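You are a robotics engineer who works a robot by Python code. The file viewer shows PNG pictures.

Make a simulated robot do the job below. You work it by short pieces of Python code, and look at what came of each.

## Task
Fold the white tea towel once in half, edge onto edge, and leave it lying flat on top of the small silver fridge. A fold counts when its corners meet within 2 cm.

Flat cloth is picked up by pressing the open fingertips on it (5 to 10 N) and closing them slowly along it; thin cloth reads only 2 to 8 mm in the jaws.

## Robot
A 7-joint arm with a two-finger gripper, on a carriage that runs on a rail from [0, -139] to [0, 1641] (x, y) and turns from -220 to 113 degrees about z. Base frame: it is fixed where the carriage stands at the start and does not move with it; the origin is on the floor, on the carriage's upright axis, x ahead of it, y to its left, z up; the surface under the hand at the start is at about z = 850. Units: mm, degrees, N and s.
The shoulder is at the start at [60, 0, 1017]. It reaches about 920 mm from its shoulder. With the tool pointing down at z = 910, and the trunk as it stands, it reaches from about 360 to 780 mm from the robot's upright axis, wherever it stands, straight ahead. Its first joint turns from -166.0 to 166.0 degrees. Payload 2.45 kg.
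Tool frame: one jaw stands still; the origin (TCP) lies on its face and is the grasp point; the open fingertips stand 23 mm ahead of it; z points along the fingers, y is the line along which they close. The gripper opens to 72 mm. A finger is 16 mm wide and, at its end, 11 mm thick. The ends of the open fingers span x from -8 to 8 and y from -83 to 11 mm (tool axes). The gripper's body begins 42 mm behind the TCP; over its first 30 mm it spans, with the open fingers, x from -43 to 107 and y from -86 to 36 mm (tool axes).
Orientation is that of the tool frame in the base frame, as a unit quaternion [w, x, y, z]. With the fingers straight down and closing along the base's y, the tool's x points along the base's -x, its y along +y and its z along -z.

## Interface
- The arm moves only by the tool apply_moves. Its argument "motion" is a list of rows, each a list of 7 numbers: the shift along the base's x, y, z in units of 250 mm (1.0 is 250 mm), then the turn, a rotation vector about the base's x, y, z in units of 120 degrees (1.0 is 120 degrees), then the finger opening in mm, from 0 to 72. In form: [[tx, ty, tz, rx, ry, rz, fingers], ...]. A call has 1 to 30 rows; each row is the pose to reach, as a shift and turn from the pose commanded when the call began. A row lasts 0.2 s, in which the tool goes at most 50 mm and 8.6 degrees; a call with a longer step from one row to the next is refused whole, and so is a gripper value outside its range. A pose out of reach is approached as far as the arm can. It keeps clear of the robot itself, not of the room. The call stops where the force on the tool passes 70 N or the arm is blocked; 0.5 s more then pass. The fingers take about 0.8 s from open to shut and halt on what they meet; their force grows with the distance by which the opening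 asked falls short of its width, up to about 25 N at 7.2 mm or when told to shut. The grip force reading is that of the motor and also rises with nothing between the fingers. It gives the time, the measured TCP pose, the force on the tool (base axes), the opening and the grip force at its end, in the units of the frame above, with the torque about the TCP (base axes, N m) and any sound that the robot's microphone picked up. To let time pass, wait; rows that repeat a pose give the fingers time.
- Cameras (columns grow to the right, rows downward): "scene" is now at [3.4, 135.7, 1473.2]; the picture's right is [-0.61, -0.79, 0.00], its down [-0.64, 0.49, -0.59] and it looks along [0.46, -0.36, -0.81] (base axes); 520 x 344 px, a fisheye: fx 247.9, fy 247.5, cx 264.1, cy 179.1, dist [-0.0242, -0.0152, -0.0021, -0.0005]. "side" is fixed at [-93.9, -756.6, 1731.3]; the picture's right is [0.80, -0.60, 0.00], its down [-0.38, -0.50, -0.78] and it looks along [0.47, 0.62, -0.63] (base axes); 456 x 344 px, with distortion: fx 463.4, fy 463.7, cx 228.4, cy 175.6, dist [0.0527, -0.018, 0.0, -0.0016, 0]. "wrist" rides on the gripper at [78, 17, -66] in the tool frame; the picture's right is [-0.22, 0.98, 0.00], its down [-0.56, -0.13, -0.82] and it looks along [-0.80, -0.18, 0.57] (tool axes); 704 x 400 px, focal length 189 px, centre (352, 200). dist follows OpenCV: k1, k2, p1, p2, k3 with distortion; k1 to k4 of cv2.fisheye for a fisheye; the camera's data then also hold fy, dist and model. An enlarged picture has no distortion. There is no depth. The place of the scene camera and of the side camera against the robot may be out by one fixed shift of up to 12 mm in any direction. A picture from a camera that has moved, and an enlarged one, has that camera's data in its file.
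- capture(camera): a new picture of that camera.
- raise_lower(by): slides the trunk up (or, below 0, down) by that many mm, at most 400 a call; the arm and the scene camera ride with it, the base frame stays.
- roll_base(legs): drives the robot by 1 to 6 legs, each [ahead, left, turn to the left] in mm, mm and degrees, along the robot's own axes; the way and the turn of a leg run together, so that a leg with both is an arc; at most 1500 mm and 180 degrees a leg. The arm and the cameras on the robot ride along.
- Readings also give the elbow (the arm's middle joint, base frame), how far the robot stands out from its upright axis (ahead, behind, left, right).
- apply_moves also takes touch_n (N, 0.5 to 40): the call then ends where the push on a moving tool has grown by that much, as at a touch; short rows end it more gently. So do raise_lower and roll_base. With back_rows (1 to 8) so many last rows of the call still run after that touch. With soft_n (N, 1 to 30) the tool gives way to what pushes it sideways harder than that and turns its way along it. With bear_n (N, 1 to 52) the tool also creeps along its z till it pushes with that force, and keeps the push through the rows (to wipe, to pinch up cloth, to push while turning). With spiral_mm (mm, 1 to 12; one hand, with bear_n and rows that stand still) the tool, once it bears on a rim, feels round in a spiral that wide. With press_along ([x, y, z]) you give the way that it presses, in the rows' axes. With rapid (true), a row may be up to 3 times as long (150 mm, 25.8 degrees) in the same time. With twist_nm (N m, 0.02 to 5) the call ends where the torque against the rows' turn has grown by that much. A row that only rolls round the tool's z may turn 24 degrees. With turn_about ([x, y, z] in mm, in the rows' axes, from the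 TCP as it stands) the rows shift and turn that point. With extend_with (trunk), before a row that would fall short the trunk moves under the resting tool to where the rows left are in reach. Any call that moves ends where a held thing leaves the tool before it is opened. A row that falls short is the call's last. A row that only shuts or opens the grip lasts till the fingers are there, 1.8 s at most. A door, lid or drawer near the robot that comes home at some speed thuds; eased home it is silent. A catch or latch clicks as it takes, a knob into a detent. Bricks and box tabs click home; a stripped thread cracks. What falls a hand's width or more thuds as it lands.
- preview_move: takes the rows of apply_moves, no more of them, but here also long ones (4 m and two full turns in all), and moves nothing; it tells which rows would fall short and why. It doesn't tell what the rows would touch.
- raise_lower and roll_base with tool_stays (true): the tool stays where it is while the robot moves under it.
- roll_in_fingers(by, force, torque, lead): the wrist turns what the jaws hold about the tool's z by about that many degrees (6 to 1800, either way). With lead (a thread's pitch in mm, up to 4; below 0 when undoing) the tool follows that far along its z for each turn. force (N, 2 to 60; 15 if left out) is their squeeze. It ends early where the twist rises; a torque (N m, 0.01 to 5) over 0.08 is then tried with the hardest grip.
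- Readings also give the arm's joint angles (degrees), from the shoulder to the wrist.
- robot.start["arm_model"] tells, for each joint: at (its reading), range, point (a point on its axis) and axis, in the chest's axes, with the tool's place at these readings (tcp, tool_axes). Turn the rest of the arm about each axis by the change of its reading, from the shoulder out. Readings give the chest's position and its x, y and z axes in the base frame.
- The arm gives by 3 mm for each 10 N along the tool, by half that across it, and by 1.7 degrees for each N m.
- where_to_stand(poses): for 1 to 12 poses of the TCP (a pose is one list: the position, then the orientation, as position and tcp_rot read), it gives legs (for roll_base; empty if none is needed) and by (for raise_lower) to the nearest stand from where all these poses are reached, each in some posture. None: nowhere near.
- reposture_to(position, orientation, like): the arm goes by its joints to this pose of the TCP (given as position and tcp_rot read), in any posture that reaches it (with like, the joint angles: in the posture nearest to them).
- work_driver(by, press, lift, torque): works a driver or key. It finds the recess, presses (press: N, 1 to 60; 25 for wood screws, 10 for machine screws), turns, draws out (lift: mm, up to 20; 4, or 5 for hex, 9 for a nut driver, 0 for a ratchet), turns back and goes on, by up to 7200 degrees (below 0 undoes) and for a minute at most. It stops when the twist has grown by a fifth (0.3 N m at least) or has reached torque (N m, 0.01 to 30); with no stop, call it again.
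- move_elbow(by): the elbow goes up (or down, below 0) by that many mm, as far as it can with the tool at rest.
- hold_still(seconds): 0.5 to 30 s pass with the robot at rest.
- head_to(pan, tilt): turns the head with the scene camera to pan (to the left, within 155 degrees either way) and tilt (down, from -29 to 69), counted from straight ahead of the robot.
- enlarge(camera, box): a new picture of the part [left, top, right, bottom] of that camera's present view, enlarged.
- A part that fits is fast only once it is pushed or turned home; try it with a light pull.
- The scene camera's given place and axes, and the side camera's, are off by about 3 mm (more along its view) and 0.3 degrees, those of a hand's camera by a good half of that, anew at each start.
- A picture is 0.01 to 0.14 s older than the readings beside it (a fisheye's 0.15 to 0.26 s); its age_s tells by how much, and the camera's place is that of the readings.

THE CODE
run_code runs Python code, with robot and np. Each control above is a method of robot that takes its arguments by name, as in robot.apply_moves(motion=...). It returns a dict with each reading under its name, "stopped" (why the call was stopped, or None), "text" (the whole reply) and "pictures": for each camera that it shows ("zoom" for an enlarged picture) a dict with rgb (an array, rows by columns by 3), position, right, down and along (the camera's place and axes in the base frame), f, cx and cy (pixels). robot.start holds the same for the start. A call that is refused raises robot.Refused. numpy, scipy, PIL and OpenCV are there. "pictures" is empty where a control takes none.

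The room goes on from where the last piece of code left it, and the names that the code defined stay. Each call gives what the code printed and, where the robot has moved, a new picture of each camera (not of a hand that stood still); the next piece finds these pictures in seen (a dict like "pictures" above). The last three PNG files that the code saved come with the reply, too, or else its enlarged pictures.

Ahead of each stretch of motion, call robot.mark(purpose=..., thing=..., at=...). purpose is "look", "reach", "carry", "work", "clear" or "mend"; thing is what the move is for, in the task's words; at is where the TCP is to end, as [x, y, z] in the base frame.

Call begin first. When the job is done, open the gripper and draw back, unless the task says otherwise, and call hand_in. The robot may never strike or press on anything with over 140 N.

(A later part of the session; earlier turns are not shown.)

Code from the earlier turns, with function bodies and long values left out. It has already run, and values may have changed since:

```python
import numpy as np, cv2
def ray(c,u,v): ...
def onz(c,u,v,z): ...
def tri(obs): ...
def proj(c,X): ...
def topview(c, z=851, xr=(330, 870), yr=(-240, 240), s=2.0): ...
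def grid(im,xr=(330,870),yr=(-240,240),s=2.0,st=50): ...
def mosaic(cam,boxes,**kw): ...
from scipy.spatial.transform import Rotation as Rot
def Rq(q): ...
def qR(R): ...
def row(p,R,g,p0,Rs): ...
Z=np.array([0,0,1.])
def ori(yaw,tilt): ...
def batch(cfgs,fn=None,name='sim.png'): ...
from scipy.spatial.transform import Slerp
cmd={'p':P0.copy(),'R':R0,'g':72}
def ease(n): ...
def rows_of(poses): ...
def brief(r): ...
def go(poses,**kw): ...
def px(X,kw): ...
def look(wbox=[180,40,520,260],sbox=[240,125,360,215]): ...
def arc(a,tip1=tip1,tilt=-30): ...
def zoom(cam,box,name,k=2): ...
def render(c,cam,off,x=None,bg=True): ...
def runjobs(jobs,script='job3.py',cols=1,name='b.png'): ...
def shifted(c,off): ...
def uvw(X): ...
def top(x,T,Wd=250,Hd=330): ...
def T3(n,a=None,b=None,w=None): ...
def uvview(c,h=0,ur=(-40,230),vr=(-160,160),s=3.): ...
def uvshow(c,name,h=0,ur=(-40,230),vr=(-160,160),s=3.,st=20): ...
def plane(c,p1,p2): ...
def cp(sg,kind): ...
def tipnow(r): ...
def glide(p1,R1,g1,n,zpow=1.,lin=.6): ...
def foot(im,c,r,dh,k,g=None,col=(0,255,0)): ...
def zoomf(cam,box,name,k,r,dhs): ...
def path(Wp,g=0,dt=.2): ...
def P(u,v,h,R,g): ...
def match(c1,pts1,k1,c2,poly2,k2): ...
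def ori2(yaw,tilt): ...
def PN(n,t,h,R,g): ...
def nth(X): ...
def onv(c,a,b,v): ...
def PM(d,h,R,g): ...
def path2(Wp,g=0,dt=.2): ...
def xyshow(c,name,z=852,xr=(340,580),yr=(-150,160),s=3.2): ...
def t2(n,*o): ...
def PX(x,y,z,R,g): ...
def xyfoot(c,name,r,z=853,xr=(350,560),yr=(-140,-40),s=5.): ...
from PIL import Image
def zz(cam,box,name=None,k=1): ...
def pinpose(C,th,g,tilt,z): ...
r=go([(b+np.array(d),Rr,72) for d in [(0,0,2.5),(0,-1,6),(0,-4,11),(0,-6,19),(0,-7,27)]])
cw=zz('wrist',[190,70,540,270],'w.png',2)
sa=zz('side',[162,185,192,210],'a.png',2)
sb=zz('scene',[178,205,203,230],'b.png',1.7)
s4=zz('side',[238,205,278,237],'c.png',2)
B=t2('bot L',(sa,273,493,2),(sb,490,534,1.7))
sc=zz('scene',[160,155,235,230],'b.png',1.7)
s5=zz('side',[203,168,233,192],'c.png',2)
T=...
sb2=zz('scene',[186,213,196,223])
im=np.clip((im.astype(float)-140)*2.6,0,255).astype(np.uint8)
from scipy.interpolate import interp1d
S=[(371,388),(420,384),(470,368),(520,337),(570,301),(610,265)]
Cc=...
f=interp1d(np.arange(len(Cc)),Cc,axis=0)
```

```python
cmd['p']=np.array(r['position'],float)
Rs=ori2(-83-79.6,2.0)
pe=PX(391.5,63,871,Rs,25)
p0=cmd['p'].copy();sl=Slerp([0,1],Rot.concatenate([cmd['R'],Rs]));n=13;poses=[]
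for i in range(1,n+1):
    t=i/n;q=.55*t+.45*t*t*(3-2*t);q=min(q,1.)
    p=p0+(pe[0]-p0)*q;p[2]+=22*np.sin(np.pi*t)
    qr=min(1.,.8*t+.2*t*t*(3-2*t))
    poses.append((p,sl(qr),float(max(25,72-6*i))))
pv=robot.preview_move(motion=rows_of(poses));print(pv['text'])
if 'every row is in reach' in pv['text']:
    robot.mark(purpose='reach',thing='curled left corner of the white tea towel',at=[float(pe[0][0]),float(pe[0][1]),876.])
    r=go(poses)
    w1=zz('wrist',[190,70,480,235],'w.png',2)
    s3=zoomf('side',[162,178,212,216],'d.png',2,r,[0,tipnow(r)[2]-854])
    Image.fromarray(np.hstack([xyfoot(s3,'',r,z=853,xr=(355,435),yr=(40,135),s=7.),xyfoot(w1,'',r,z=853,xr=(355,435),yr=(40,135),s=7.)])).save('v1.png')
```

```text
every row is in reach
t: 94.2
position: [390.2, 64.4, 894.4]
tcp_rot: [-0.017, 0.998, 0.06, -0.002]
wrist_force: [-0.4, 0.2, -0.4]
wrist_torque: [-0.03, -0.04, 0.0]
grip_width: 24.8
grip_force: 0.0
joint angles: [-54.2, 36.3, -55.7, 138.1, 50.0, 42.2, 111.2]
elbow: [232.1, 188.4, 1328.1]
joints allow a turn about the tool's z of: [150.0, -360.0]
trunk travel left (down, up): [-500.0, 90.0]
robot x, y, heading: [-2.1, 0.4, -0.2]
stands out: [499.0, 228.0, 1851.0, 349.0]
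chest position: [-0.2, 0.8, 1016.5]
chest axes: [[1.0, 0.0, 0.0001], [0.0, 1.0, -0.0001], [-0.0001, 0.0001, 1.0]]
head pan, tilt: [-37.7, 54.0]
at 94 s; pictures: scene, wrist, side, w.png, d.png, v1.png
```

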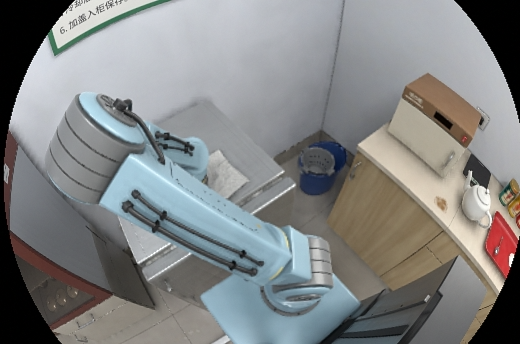

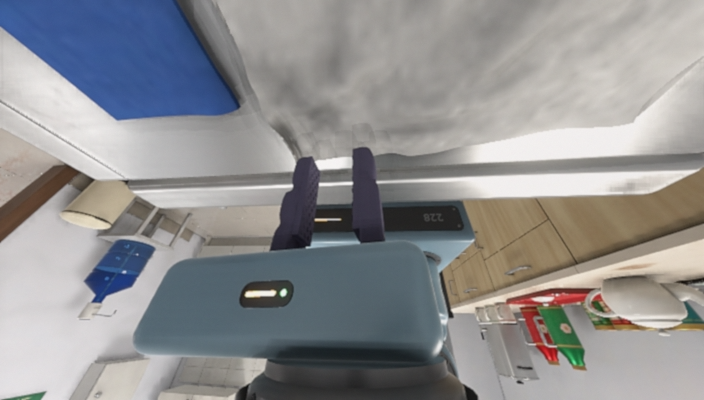

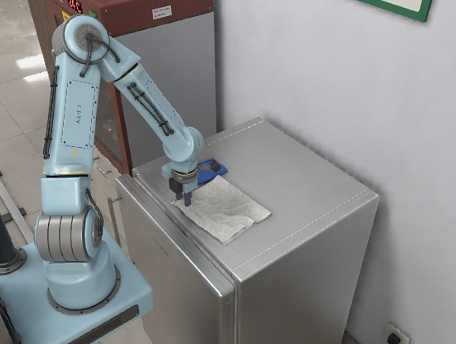

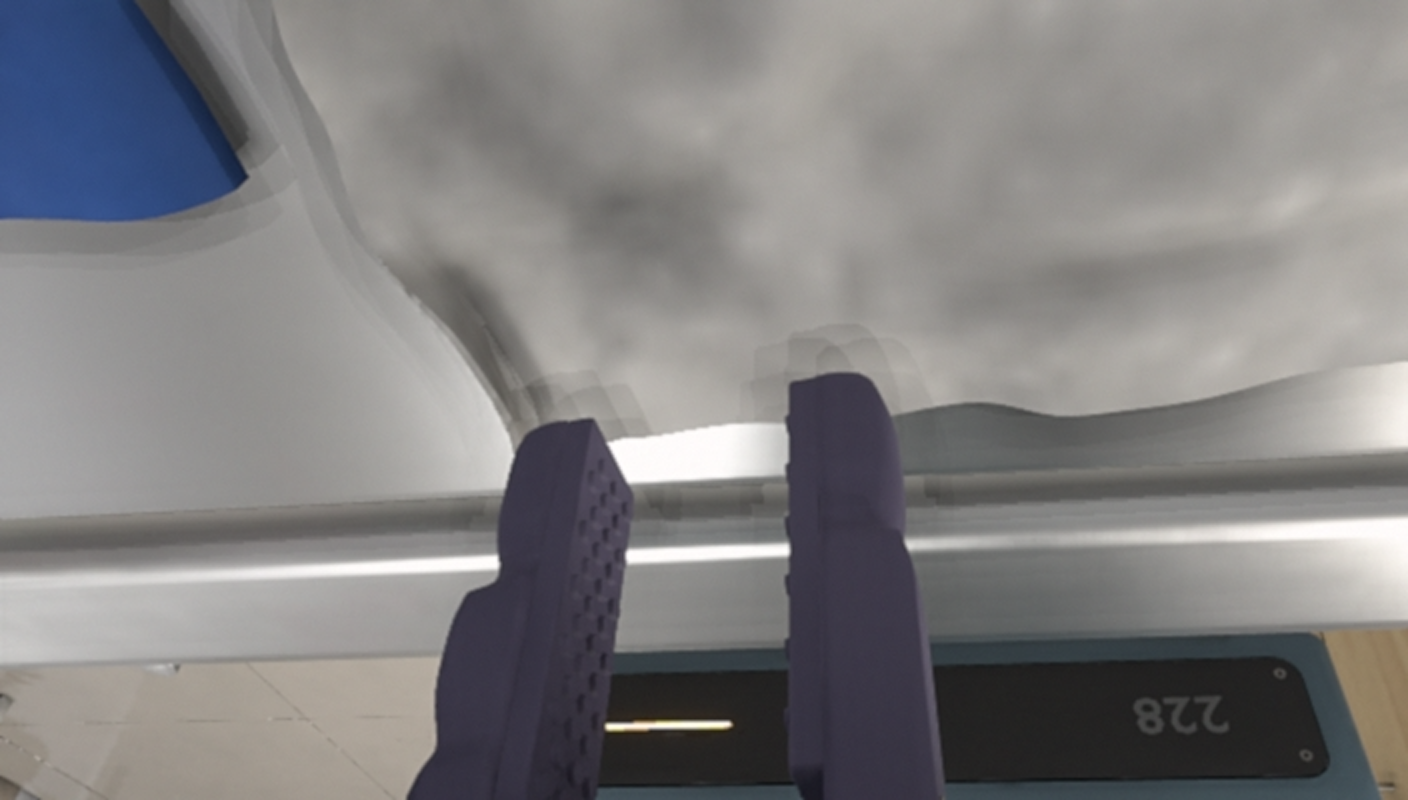

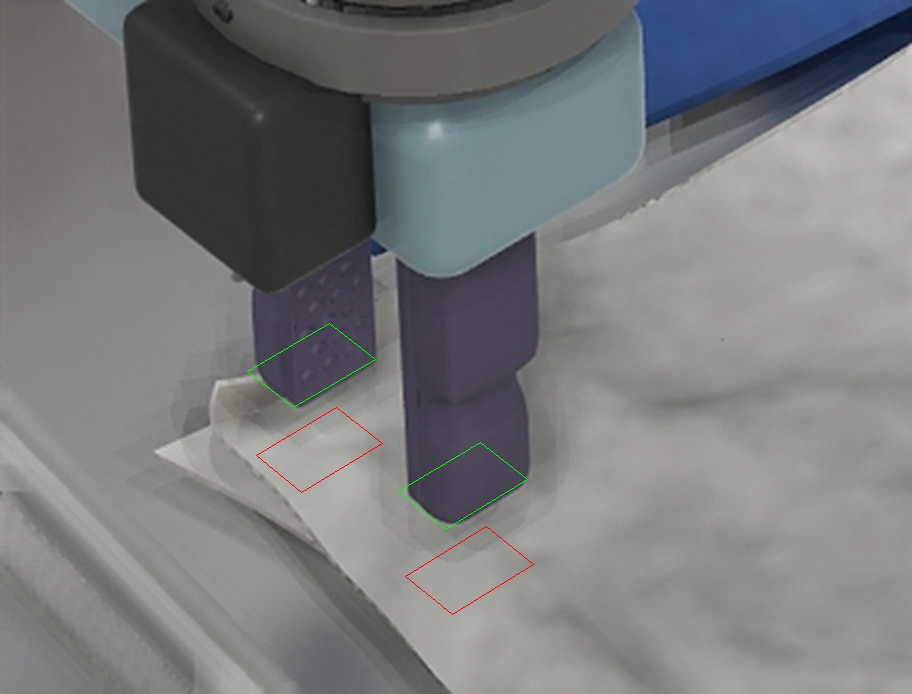

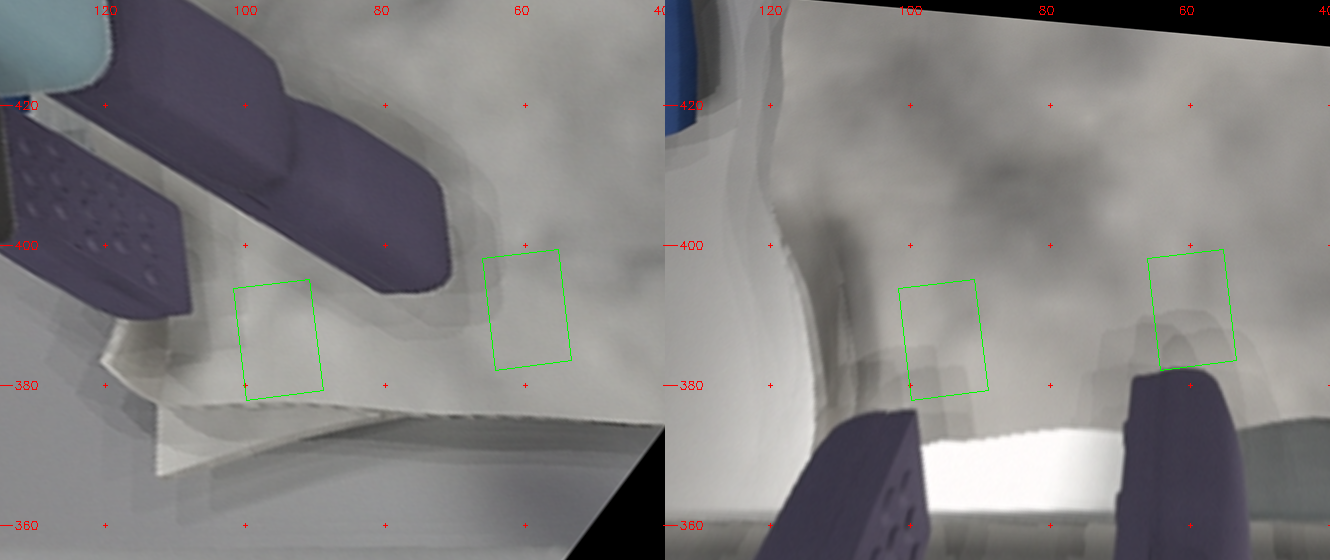

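```python
cmd['p']=np.array(r['position'],float)
b=cmd['p']+np.array([0.5,-2,0])
r=go([(b-Z*d,Rs,25) for d in [5,10,14,17,19,21,23]],touch_n=3)
w1=zz('wrist',[220,90,420,205],'w.png',2)
s3=zoomf('side',[162,178,212,216],'d.png',2,r,[])
```

```text
t: 96.0
position: [391.1, 61.3, 875.8]
tcp_rot: [-0.017, 0.998, 0.061, -0.003]
wrist_force: [-0.1, 1.5, 0.6]
wrist_torque: [-0.02, -0.01, -0.01]
grip_width: 24.8
grip_force: 0.1
joint angles: [-50.9, 38.4, -52.2, 138.5, 55.5, 40.3, 106.7]
elbow: [251.9, 191.4, 1321.8]
joints allow a turn about the tool's z of: [140.0, -360.0]
trunk travel left (down, up): [-500.0, 90.0]
robot x, y, heading: [-2.1, 0.4, -0.2]
stands out: [500.0, 228.0, 1851.0, 349.0]
chest position: [-0.2, 0.7, 1016.5]
chest axes: [[1.0, 0.0, 0.0], [0.0, 1.0, 0.0], [0.0, 0.0, 1.0]]
head pan, tilt: [-37.7, 54.0]
stopped in row 6: the force on the tool changed by as much as was asked; the commanded pose now lies on the row's line, as far along as the tool got
at 96 s; pictures: scene, wrist, side, w.png, d.png
```

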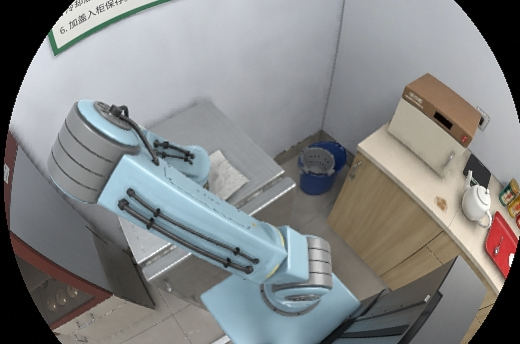

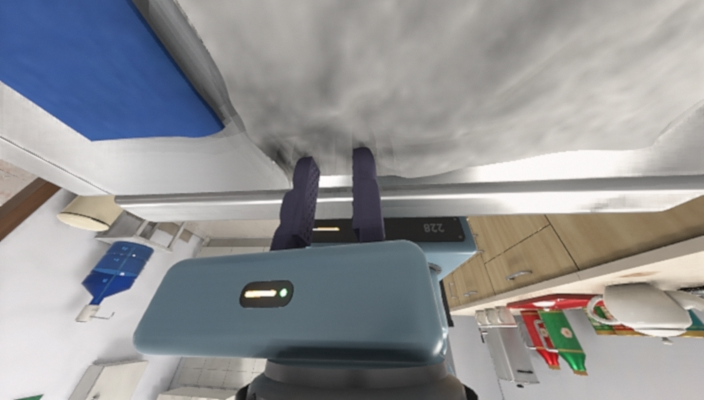

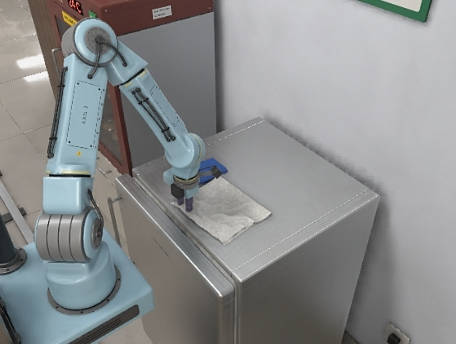

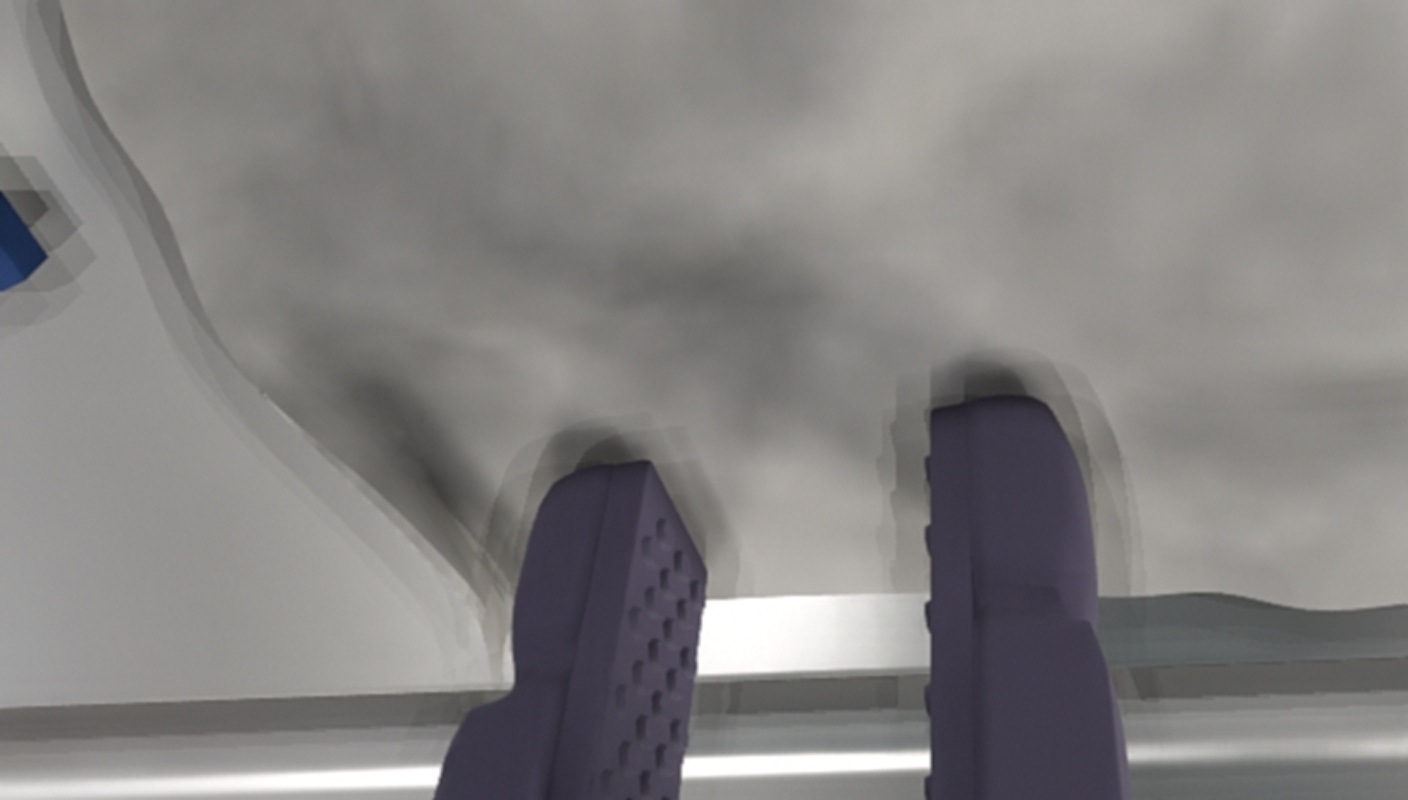

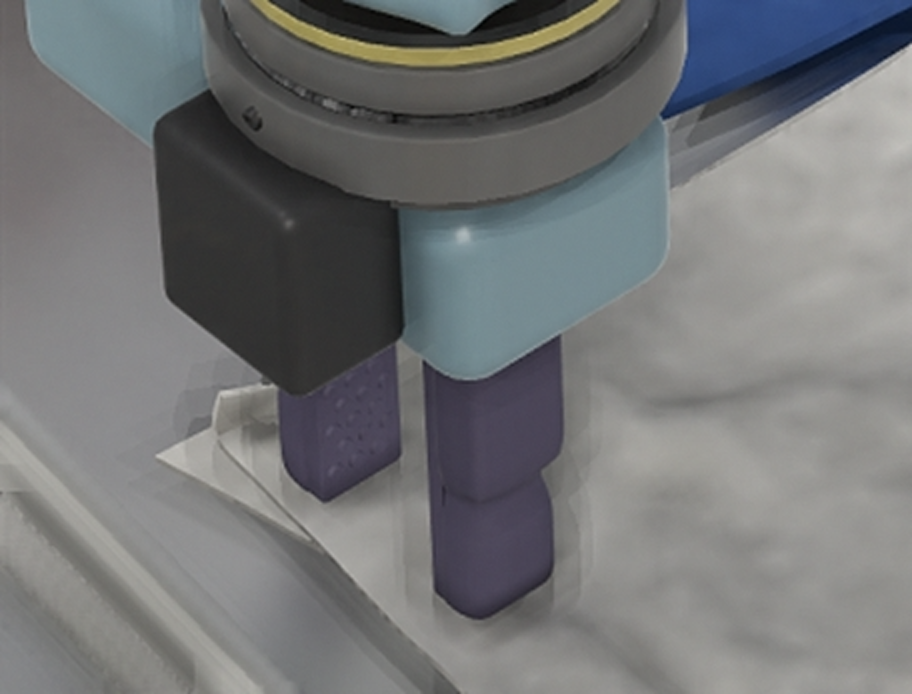

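```python
b=cmd['p'].copy();tp=b+Rs.apply([0,0,23])
robot.mark(purpose='work',thing='curled left corner of the white tea towel',at=[float(v) for v in b])
steps=[(25,2),(25,2),(29.4,2),(33.8,1.9),(38.2,1.7),(42.6,1.5),(47,1.3),(47,1.1)]
r=go([PX(tp[0],tp[1],tp[2],ori2(-83-79.6,t),g) for g,t in steps],bear_n=6)
w1=zz('wrist',[200,90,400,205],'w.png',2)
s3=zoomf('side',[162,178,212,216],'d.png',2,r,[])
```

```text
t: 98.0
position: [389.9, 61.8, 876.0]
tcp_rot: [-0.011, 0.998, 0.062, 0.0]
wrist_force: [0.2, 0.8, 5.2]
wrist_torque: [0.0, 0.03, -0.01]
grip_width: 47.0
grip_force: 0.0
joint angles: [-51.6, 38.7, -52.5, 138.5, 55.5, 39.8, 107.3]
elbow: [252.6, 190.7, 1317.4]
joints allow a turn about the tool's z of: [140.0, -360.0]
trunk travel left (down, up): [-500.0, 90.0]
robot x, y, heading: [-2.1, 0.4, -0.2]
stands out: [500.0, 228.0, 1851.0, 349.0]
chest position: [-0.4, 0.7, 1016.6]
chest axes: [[1.0, 0.0, 0.0002], [0.0, 1.0, -0.0001], [-0.0002, 0.0001, 1.0]]
head pan, tilt: [-37.7, 54.0]
at 98 s; pictures: scene, wrist, side, w.png, d.png
```

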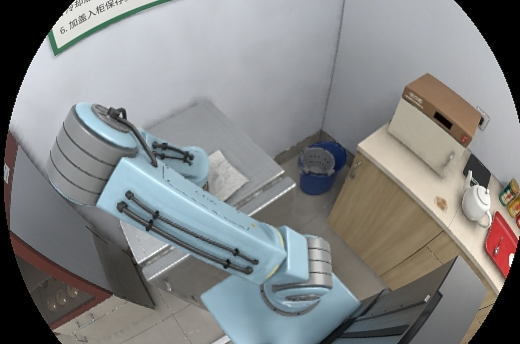

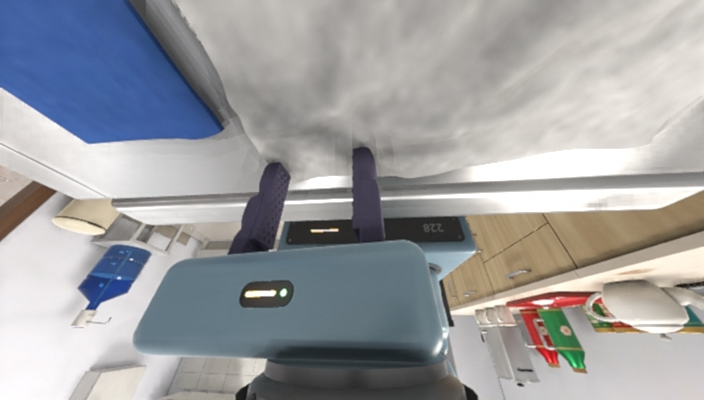

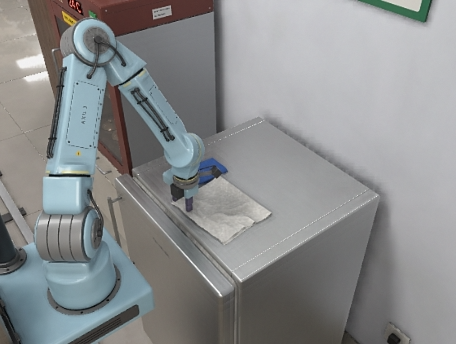

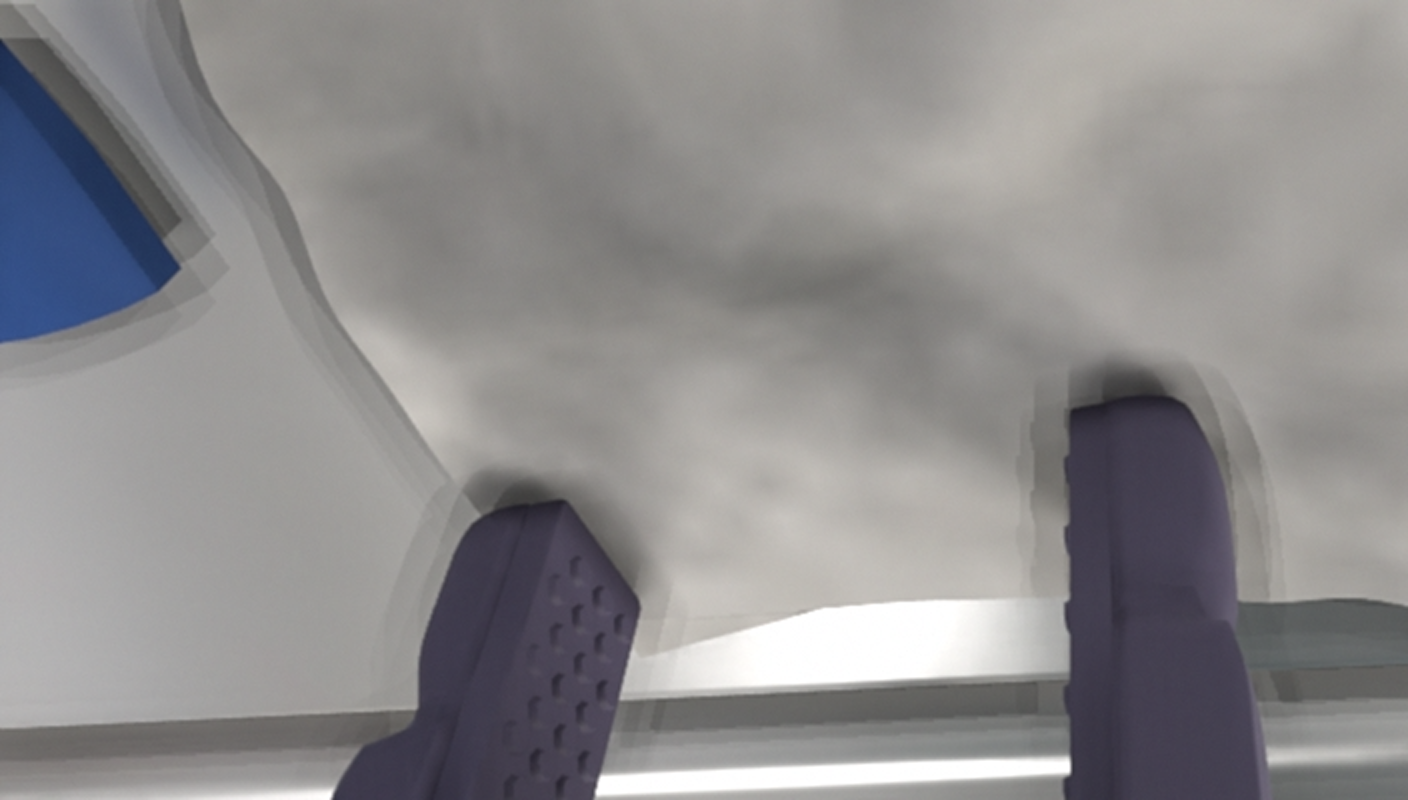

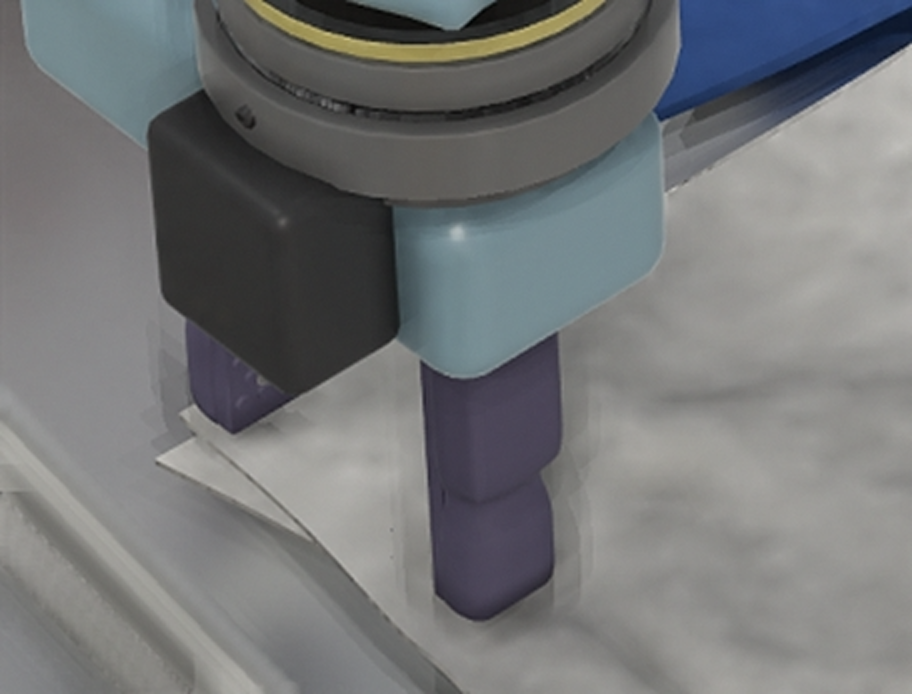

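```python
b=cmd['p'].copy();tp=b+cmd['R'].apply([0,0,23])
r=go([PX(tp[0],tp[1],tp[2],ori2(-83-79.6,t),47) for t in [.6,.1,-.3,-.4,-.4]],bear_n=7)
b=cmd['p'].copy();Rf=cmd['R']
robot.mark(purpose='clear',thing='white tea towel',at=[float(b[0]+10),float(b[1]-12),float(b[2]+150)])
r=go([(b+np.array(d),Rf,g) for d,g in [((0,0,3),47),((0,0,10),47),((0,0,26),47),((2,-2,54),58),((5,-6,90),72),((8,-10,122),72),((9.5,-11.5,142),72),((10,-12,150),72)]])
cs=zz('side',[160,165,290,260],'s.png',2)
sa=zz('side',[162,185,192,210],'a.png',2)
w1=robot.capture(camera='wrist')['pictures']['wrist']
print(proj(w1,[370,113,852]),proj(w1,[394,-104,852]))
```

```text
t: 99.2
position: [389.8, 62.2, 876.2]
tcp_rot: [0.001, 0.998, 0.061, 0.001]
wrist_force: [0.1, -0.5, 6.0]
wrist_torque: [0.21, 0.01, 0.0]
grip_width: 47.0
grip_force: 0.0
joint angles: [-52.9, 39.1, -53.3, 138.5, 55.3, 39.1, 108.6]
elbow: [248.1, 201.2, 1317.8]
joints allow a turn about the tool's z of: [140.0, -360.0]
trunk travel left (down, up): [-500.0, 90.0]
robot x, y, heading: [-2.1, 0.4, -0.2]
stands out: [499.0, 228.0, 1851.0, 349.0]
chest position: [-0.4, 0.7, 1016.5]
chest axes: [[1.0, 0.0, 0.0002], [0.0, 1.0, 0.0], [-0.0002, 0.0, 1.0]]
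head pan, tilt: [-37.7, 54.0]
t: 101.2
position: [401.5, 50.4, 1024.4]
tcp_rot: [0.004, 0.998, 0.061, 0.0]
wrist_force: [-0.3, -0.1, 0.0]
wrist_torque: [0.0, 0.0, -0.02]
grip_width: 72.1
grip_force: 0.1
joint angles: [-73.1, 26.0, -80.6, 128.4, 16.3, 60.6, 128.7]
elbow: [150.5, 164.0, 1379.7]
joints allow a turn about the tool's z of: [150.0, -340.0]
trunk travel left (down, up): [-500.0, 90.0]
robot x, y, heading: [-2.1, 0.4, -0.2]
stands out: [510.0, 228.0, 1851.0, 349.0]
chest position: [-0.3, 0.7, 1016.5]
chest axes: [[1.0, 0.0, 0.0001], [0.0, 1.0, 0.0], [-0.0001, 0.0, 1.0]]
head pan, tilt: [-37.7, 54.0]
[303.3  97.8] [499.7  52.9]
at 101 s; pictures: scene, wrist, side, s.png, a.png
```

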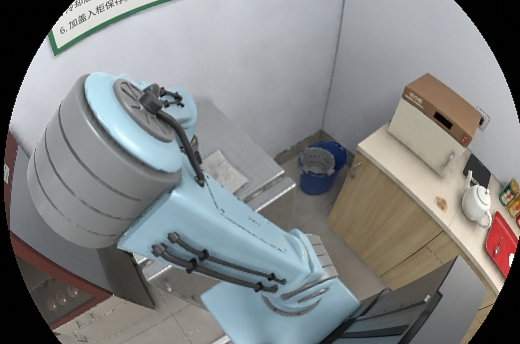

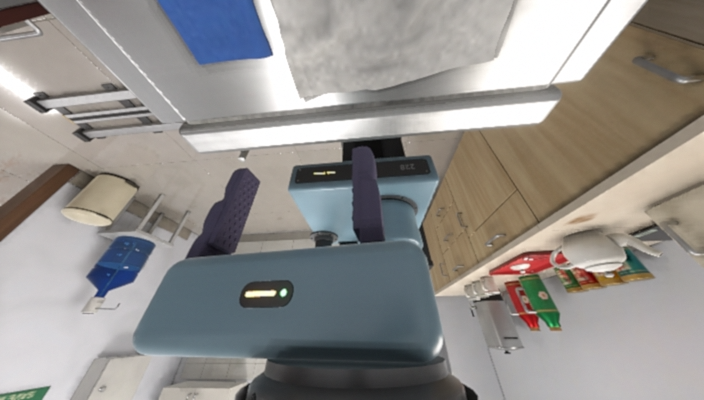

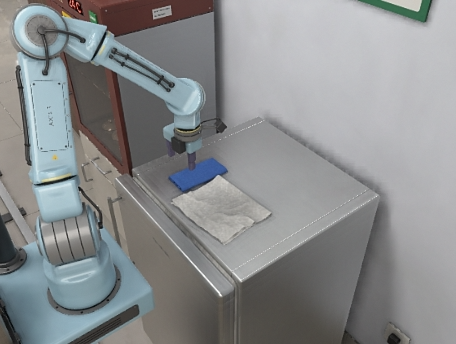

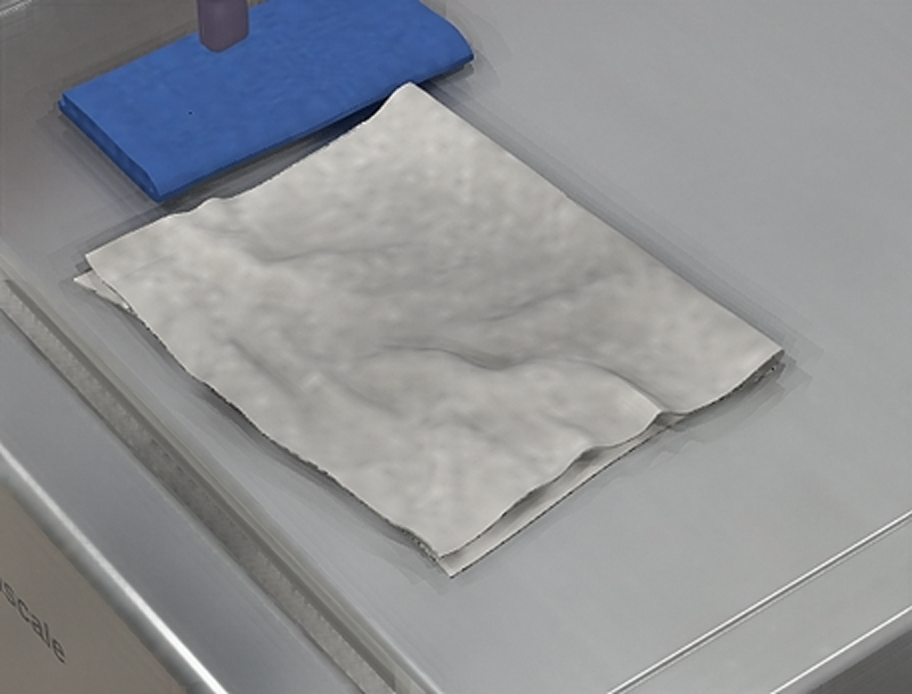

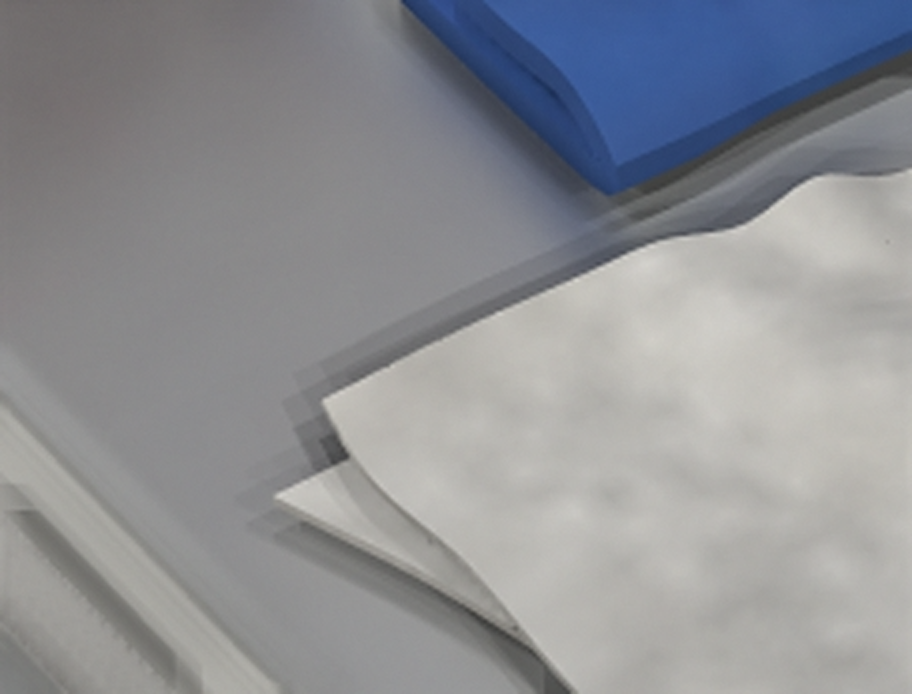

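```python
wl=zz('wrist',[275,72,335,112],'a.png',2)
s3=zz('side',[208,225,238,250],'b.png',2)
sc=zz('scene',[220,165,265,205],'c.png',1.7)
```

```text
at 101 s; pictures: a.png, b.png, c.png
```

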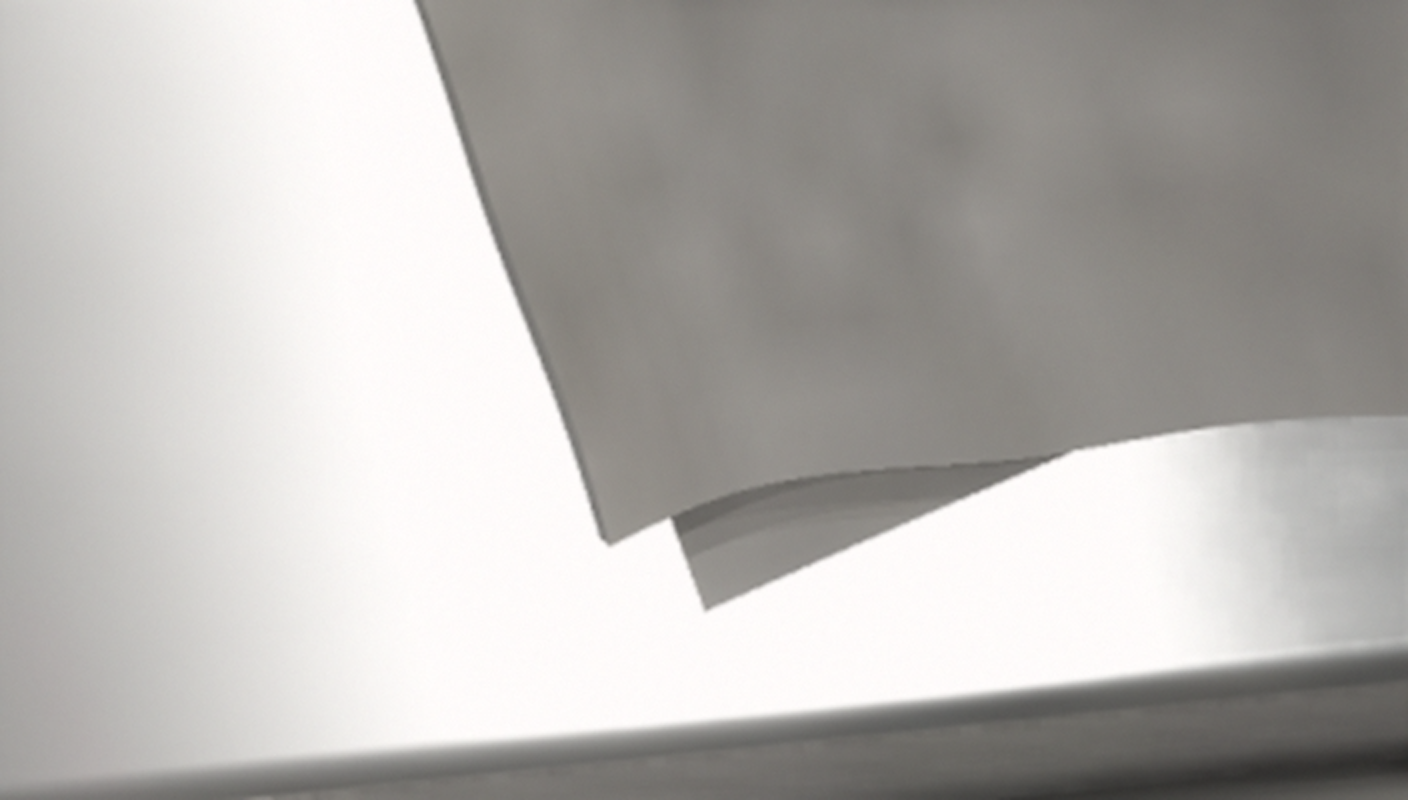

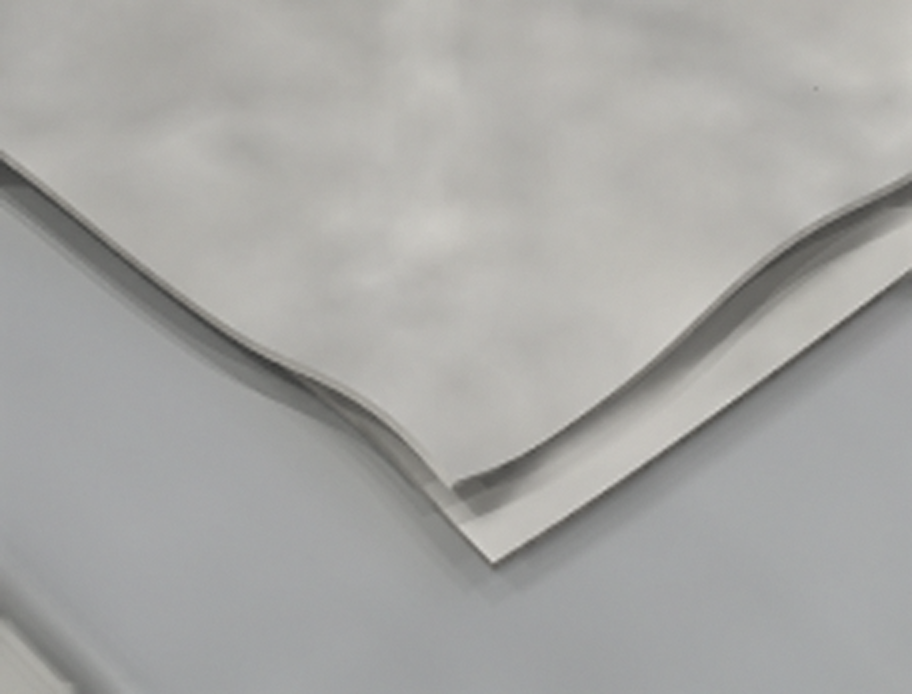

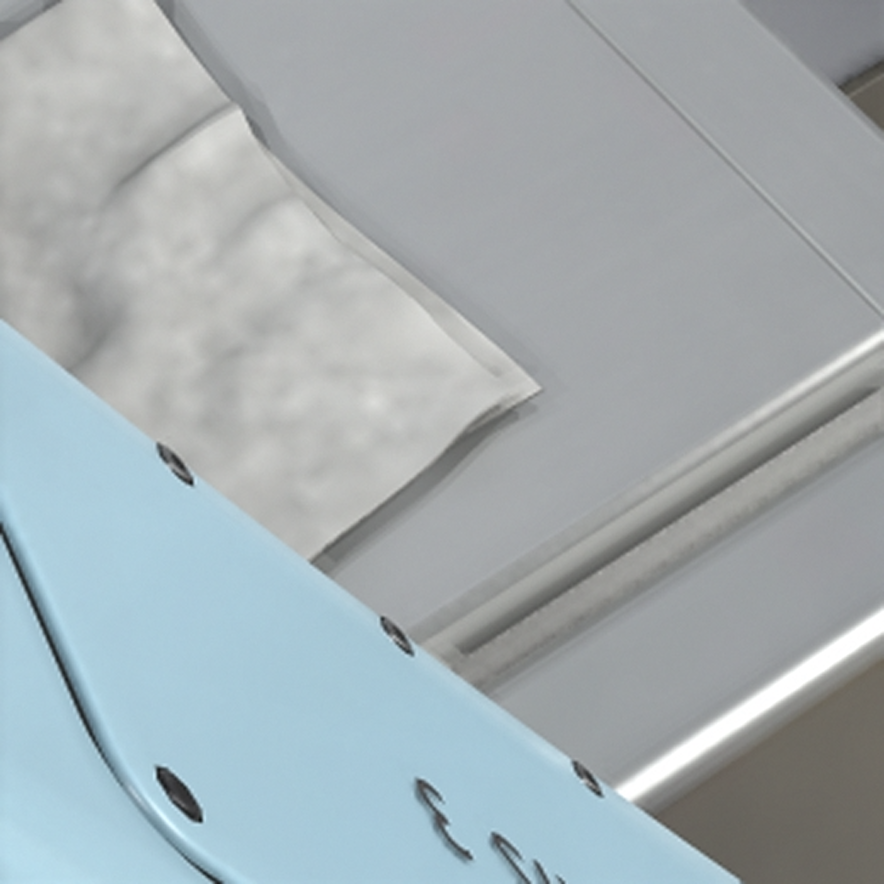

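```python
T=t2('top L',(sa,323,400,2),(wl,609,546,2));B=t2('bot L',(sa,274,497,2),(wl,707,611,2))
print(T-B,np.linalg.norm(T-B))
T=t2('top R',(s3,452,485,2),(sc,520,392,1.7));B=t2('bot R',(s3,493,563,2),(sc,541,388,1.7))
print(T-B,np.linalg.norm(T-B))
```

```text
top L [373.7 113.7 861.5] [0.7, 0.7]
bot L [365.7 111.2 854.3] [0.7, 0.7]
[7.9 2.5 7.1] 10.9706528094172
top R [394.2 -98.  853.2] [0.5, 0.5]
bot R [ 394.5 -104.2  848.4] [0.1, 0.1]
[-0.4  6.3  4.8] 7.900974361214274
at 101 s; pictures: none, as the robot has not moved
```

Request:
hand_in()

```text
Handed in.
```

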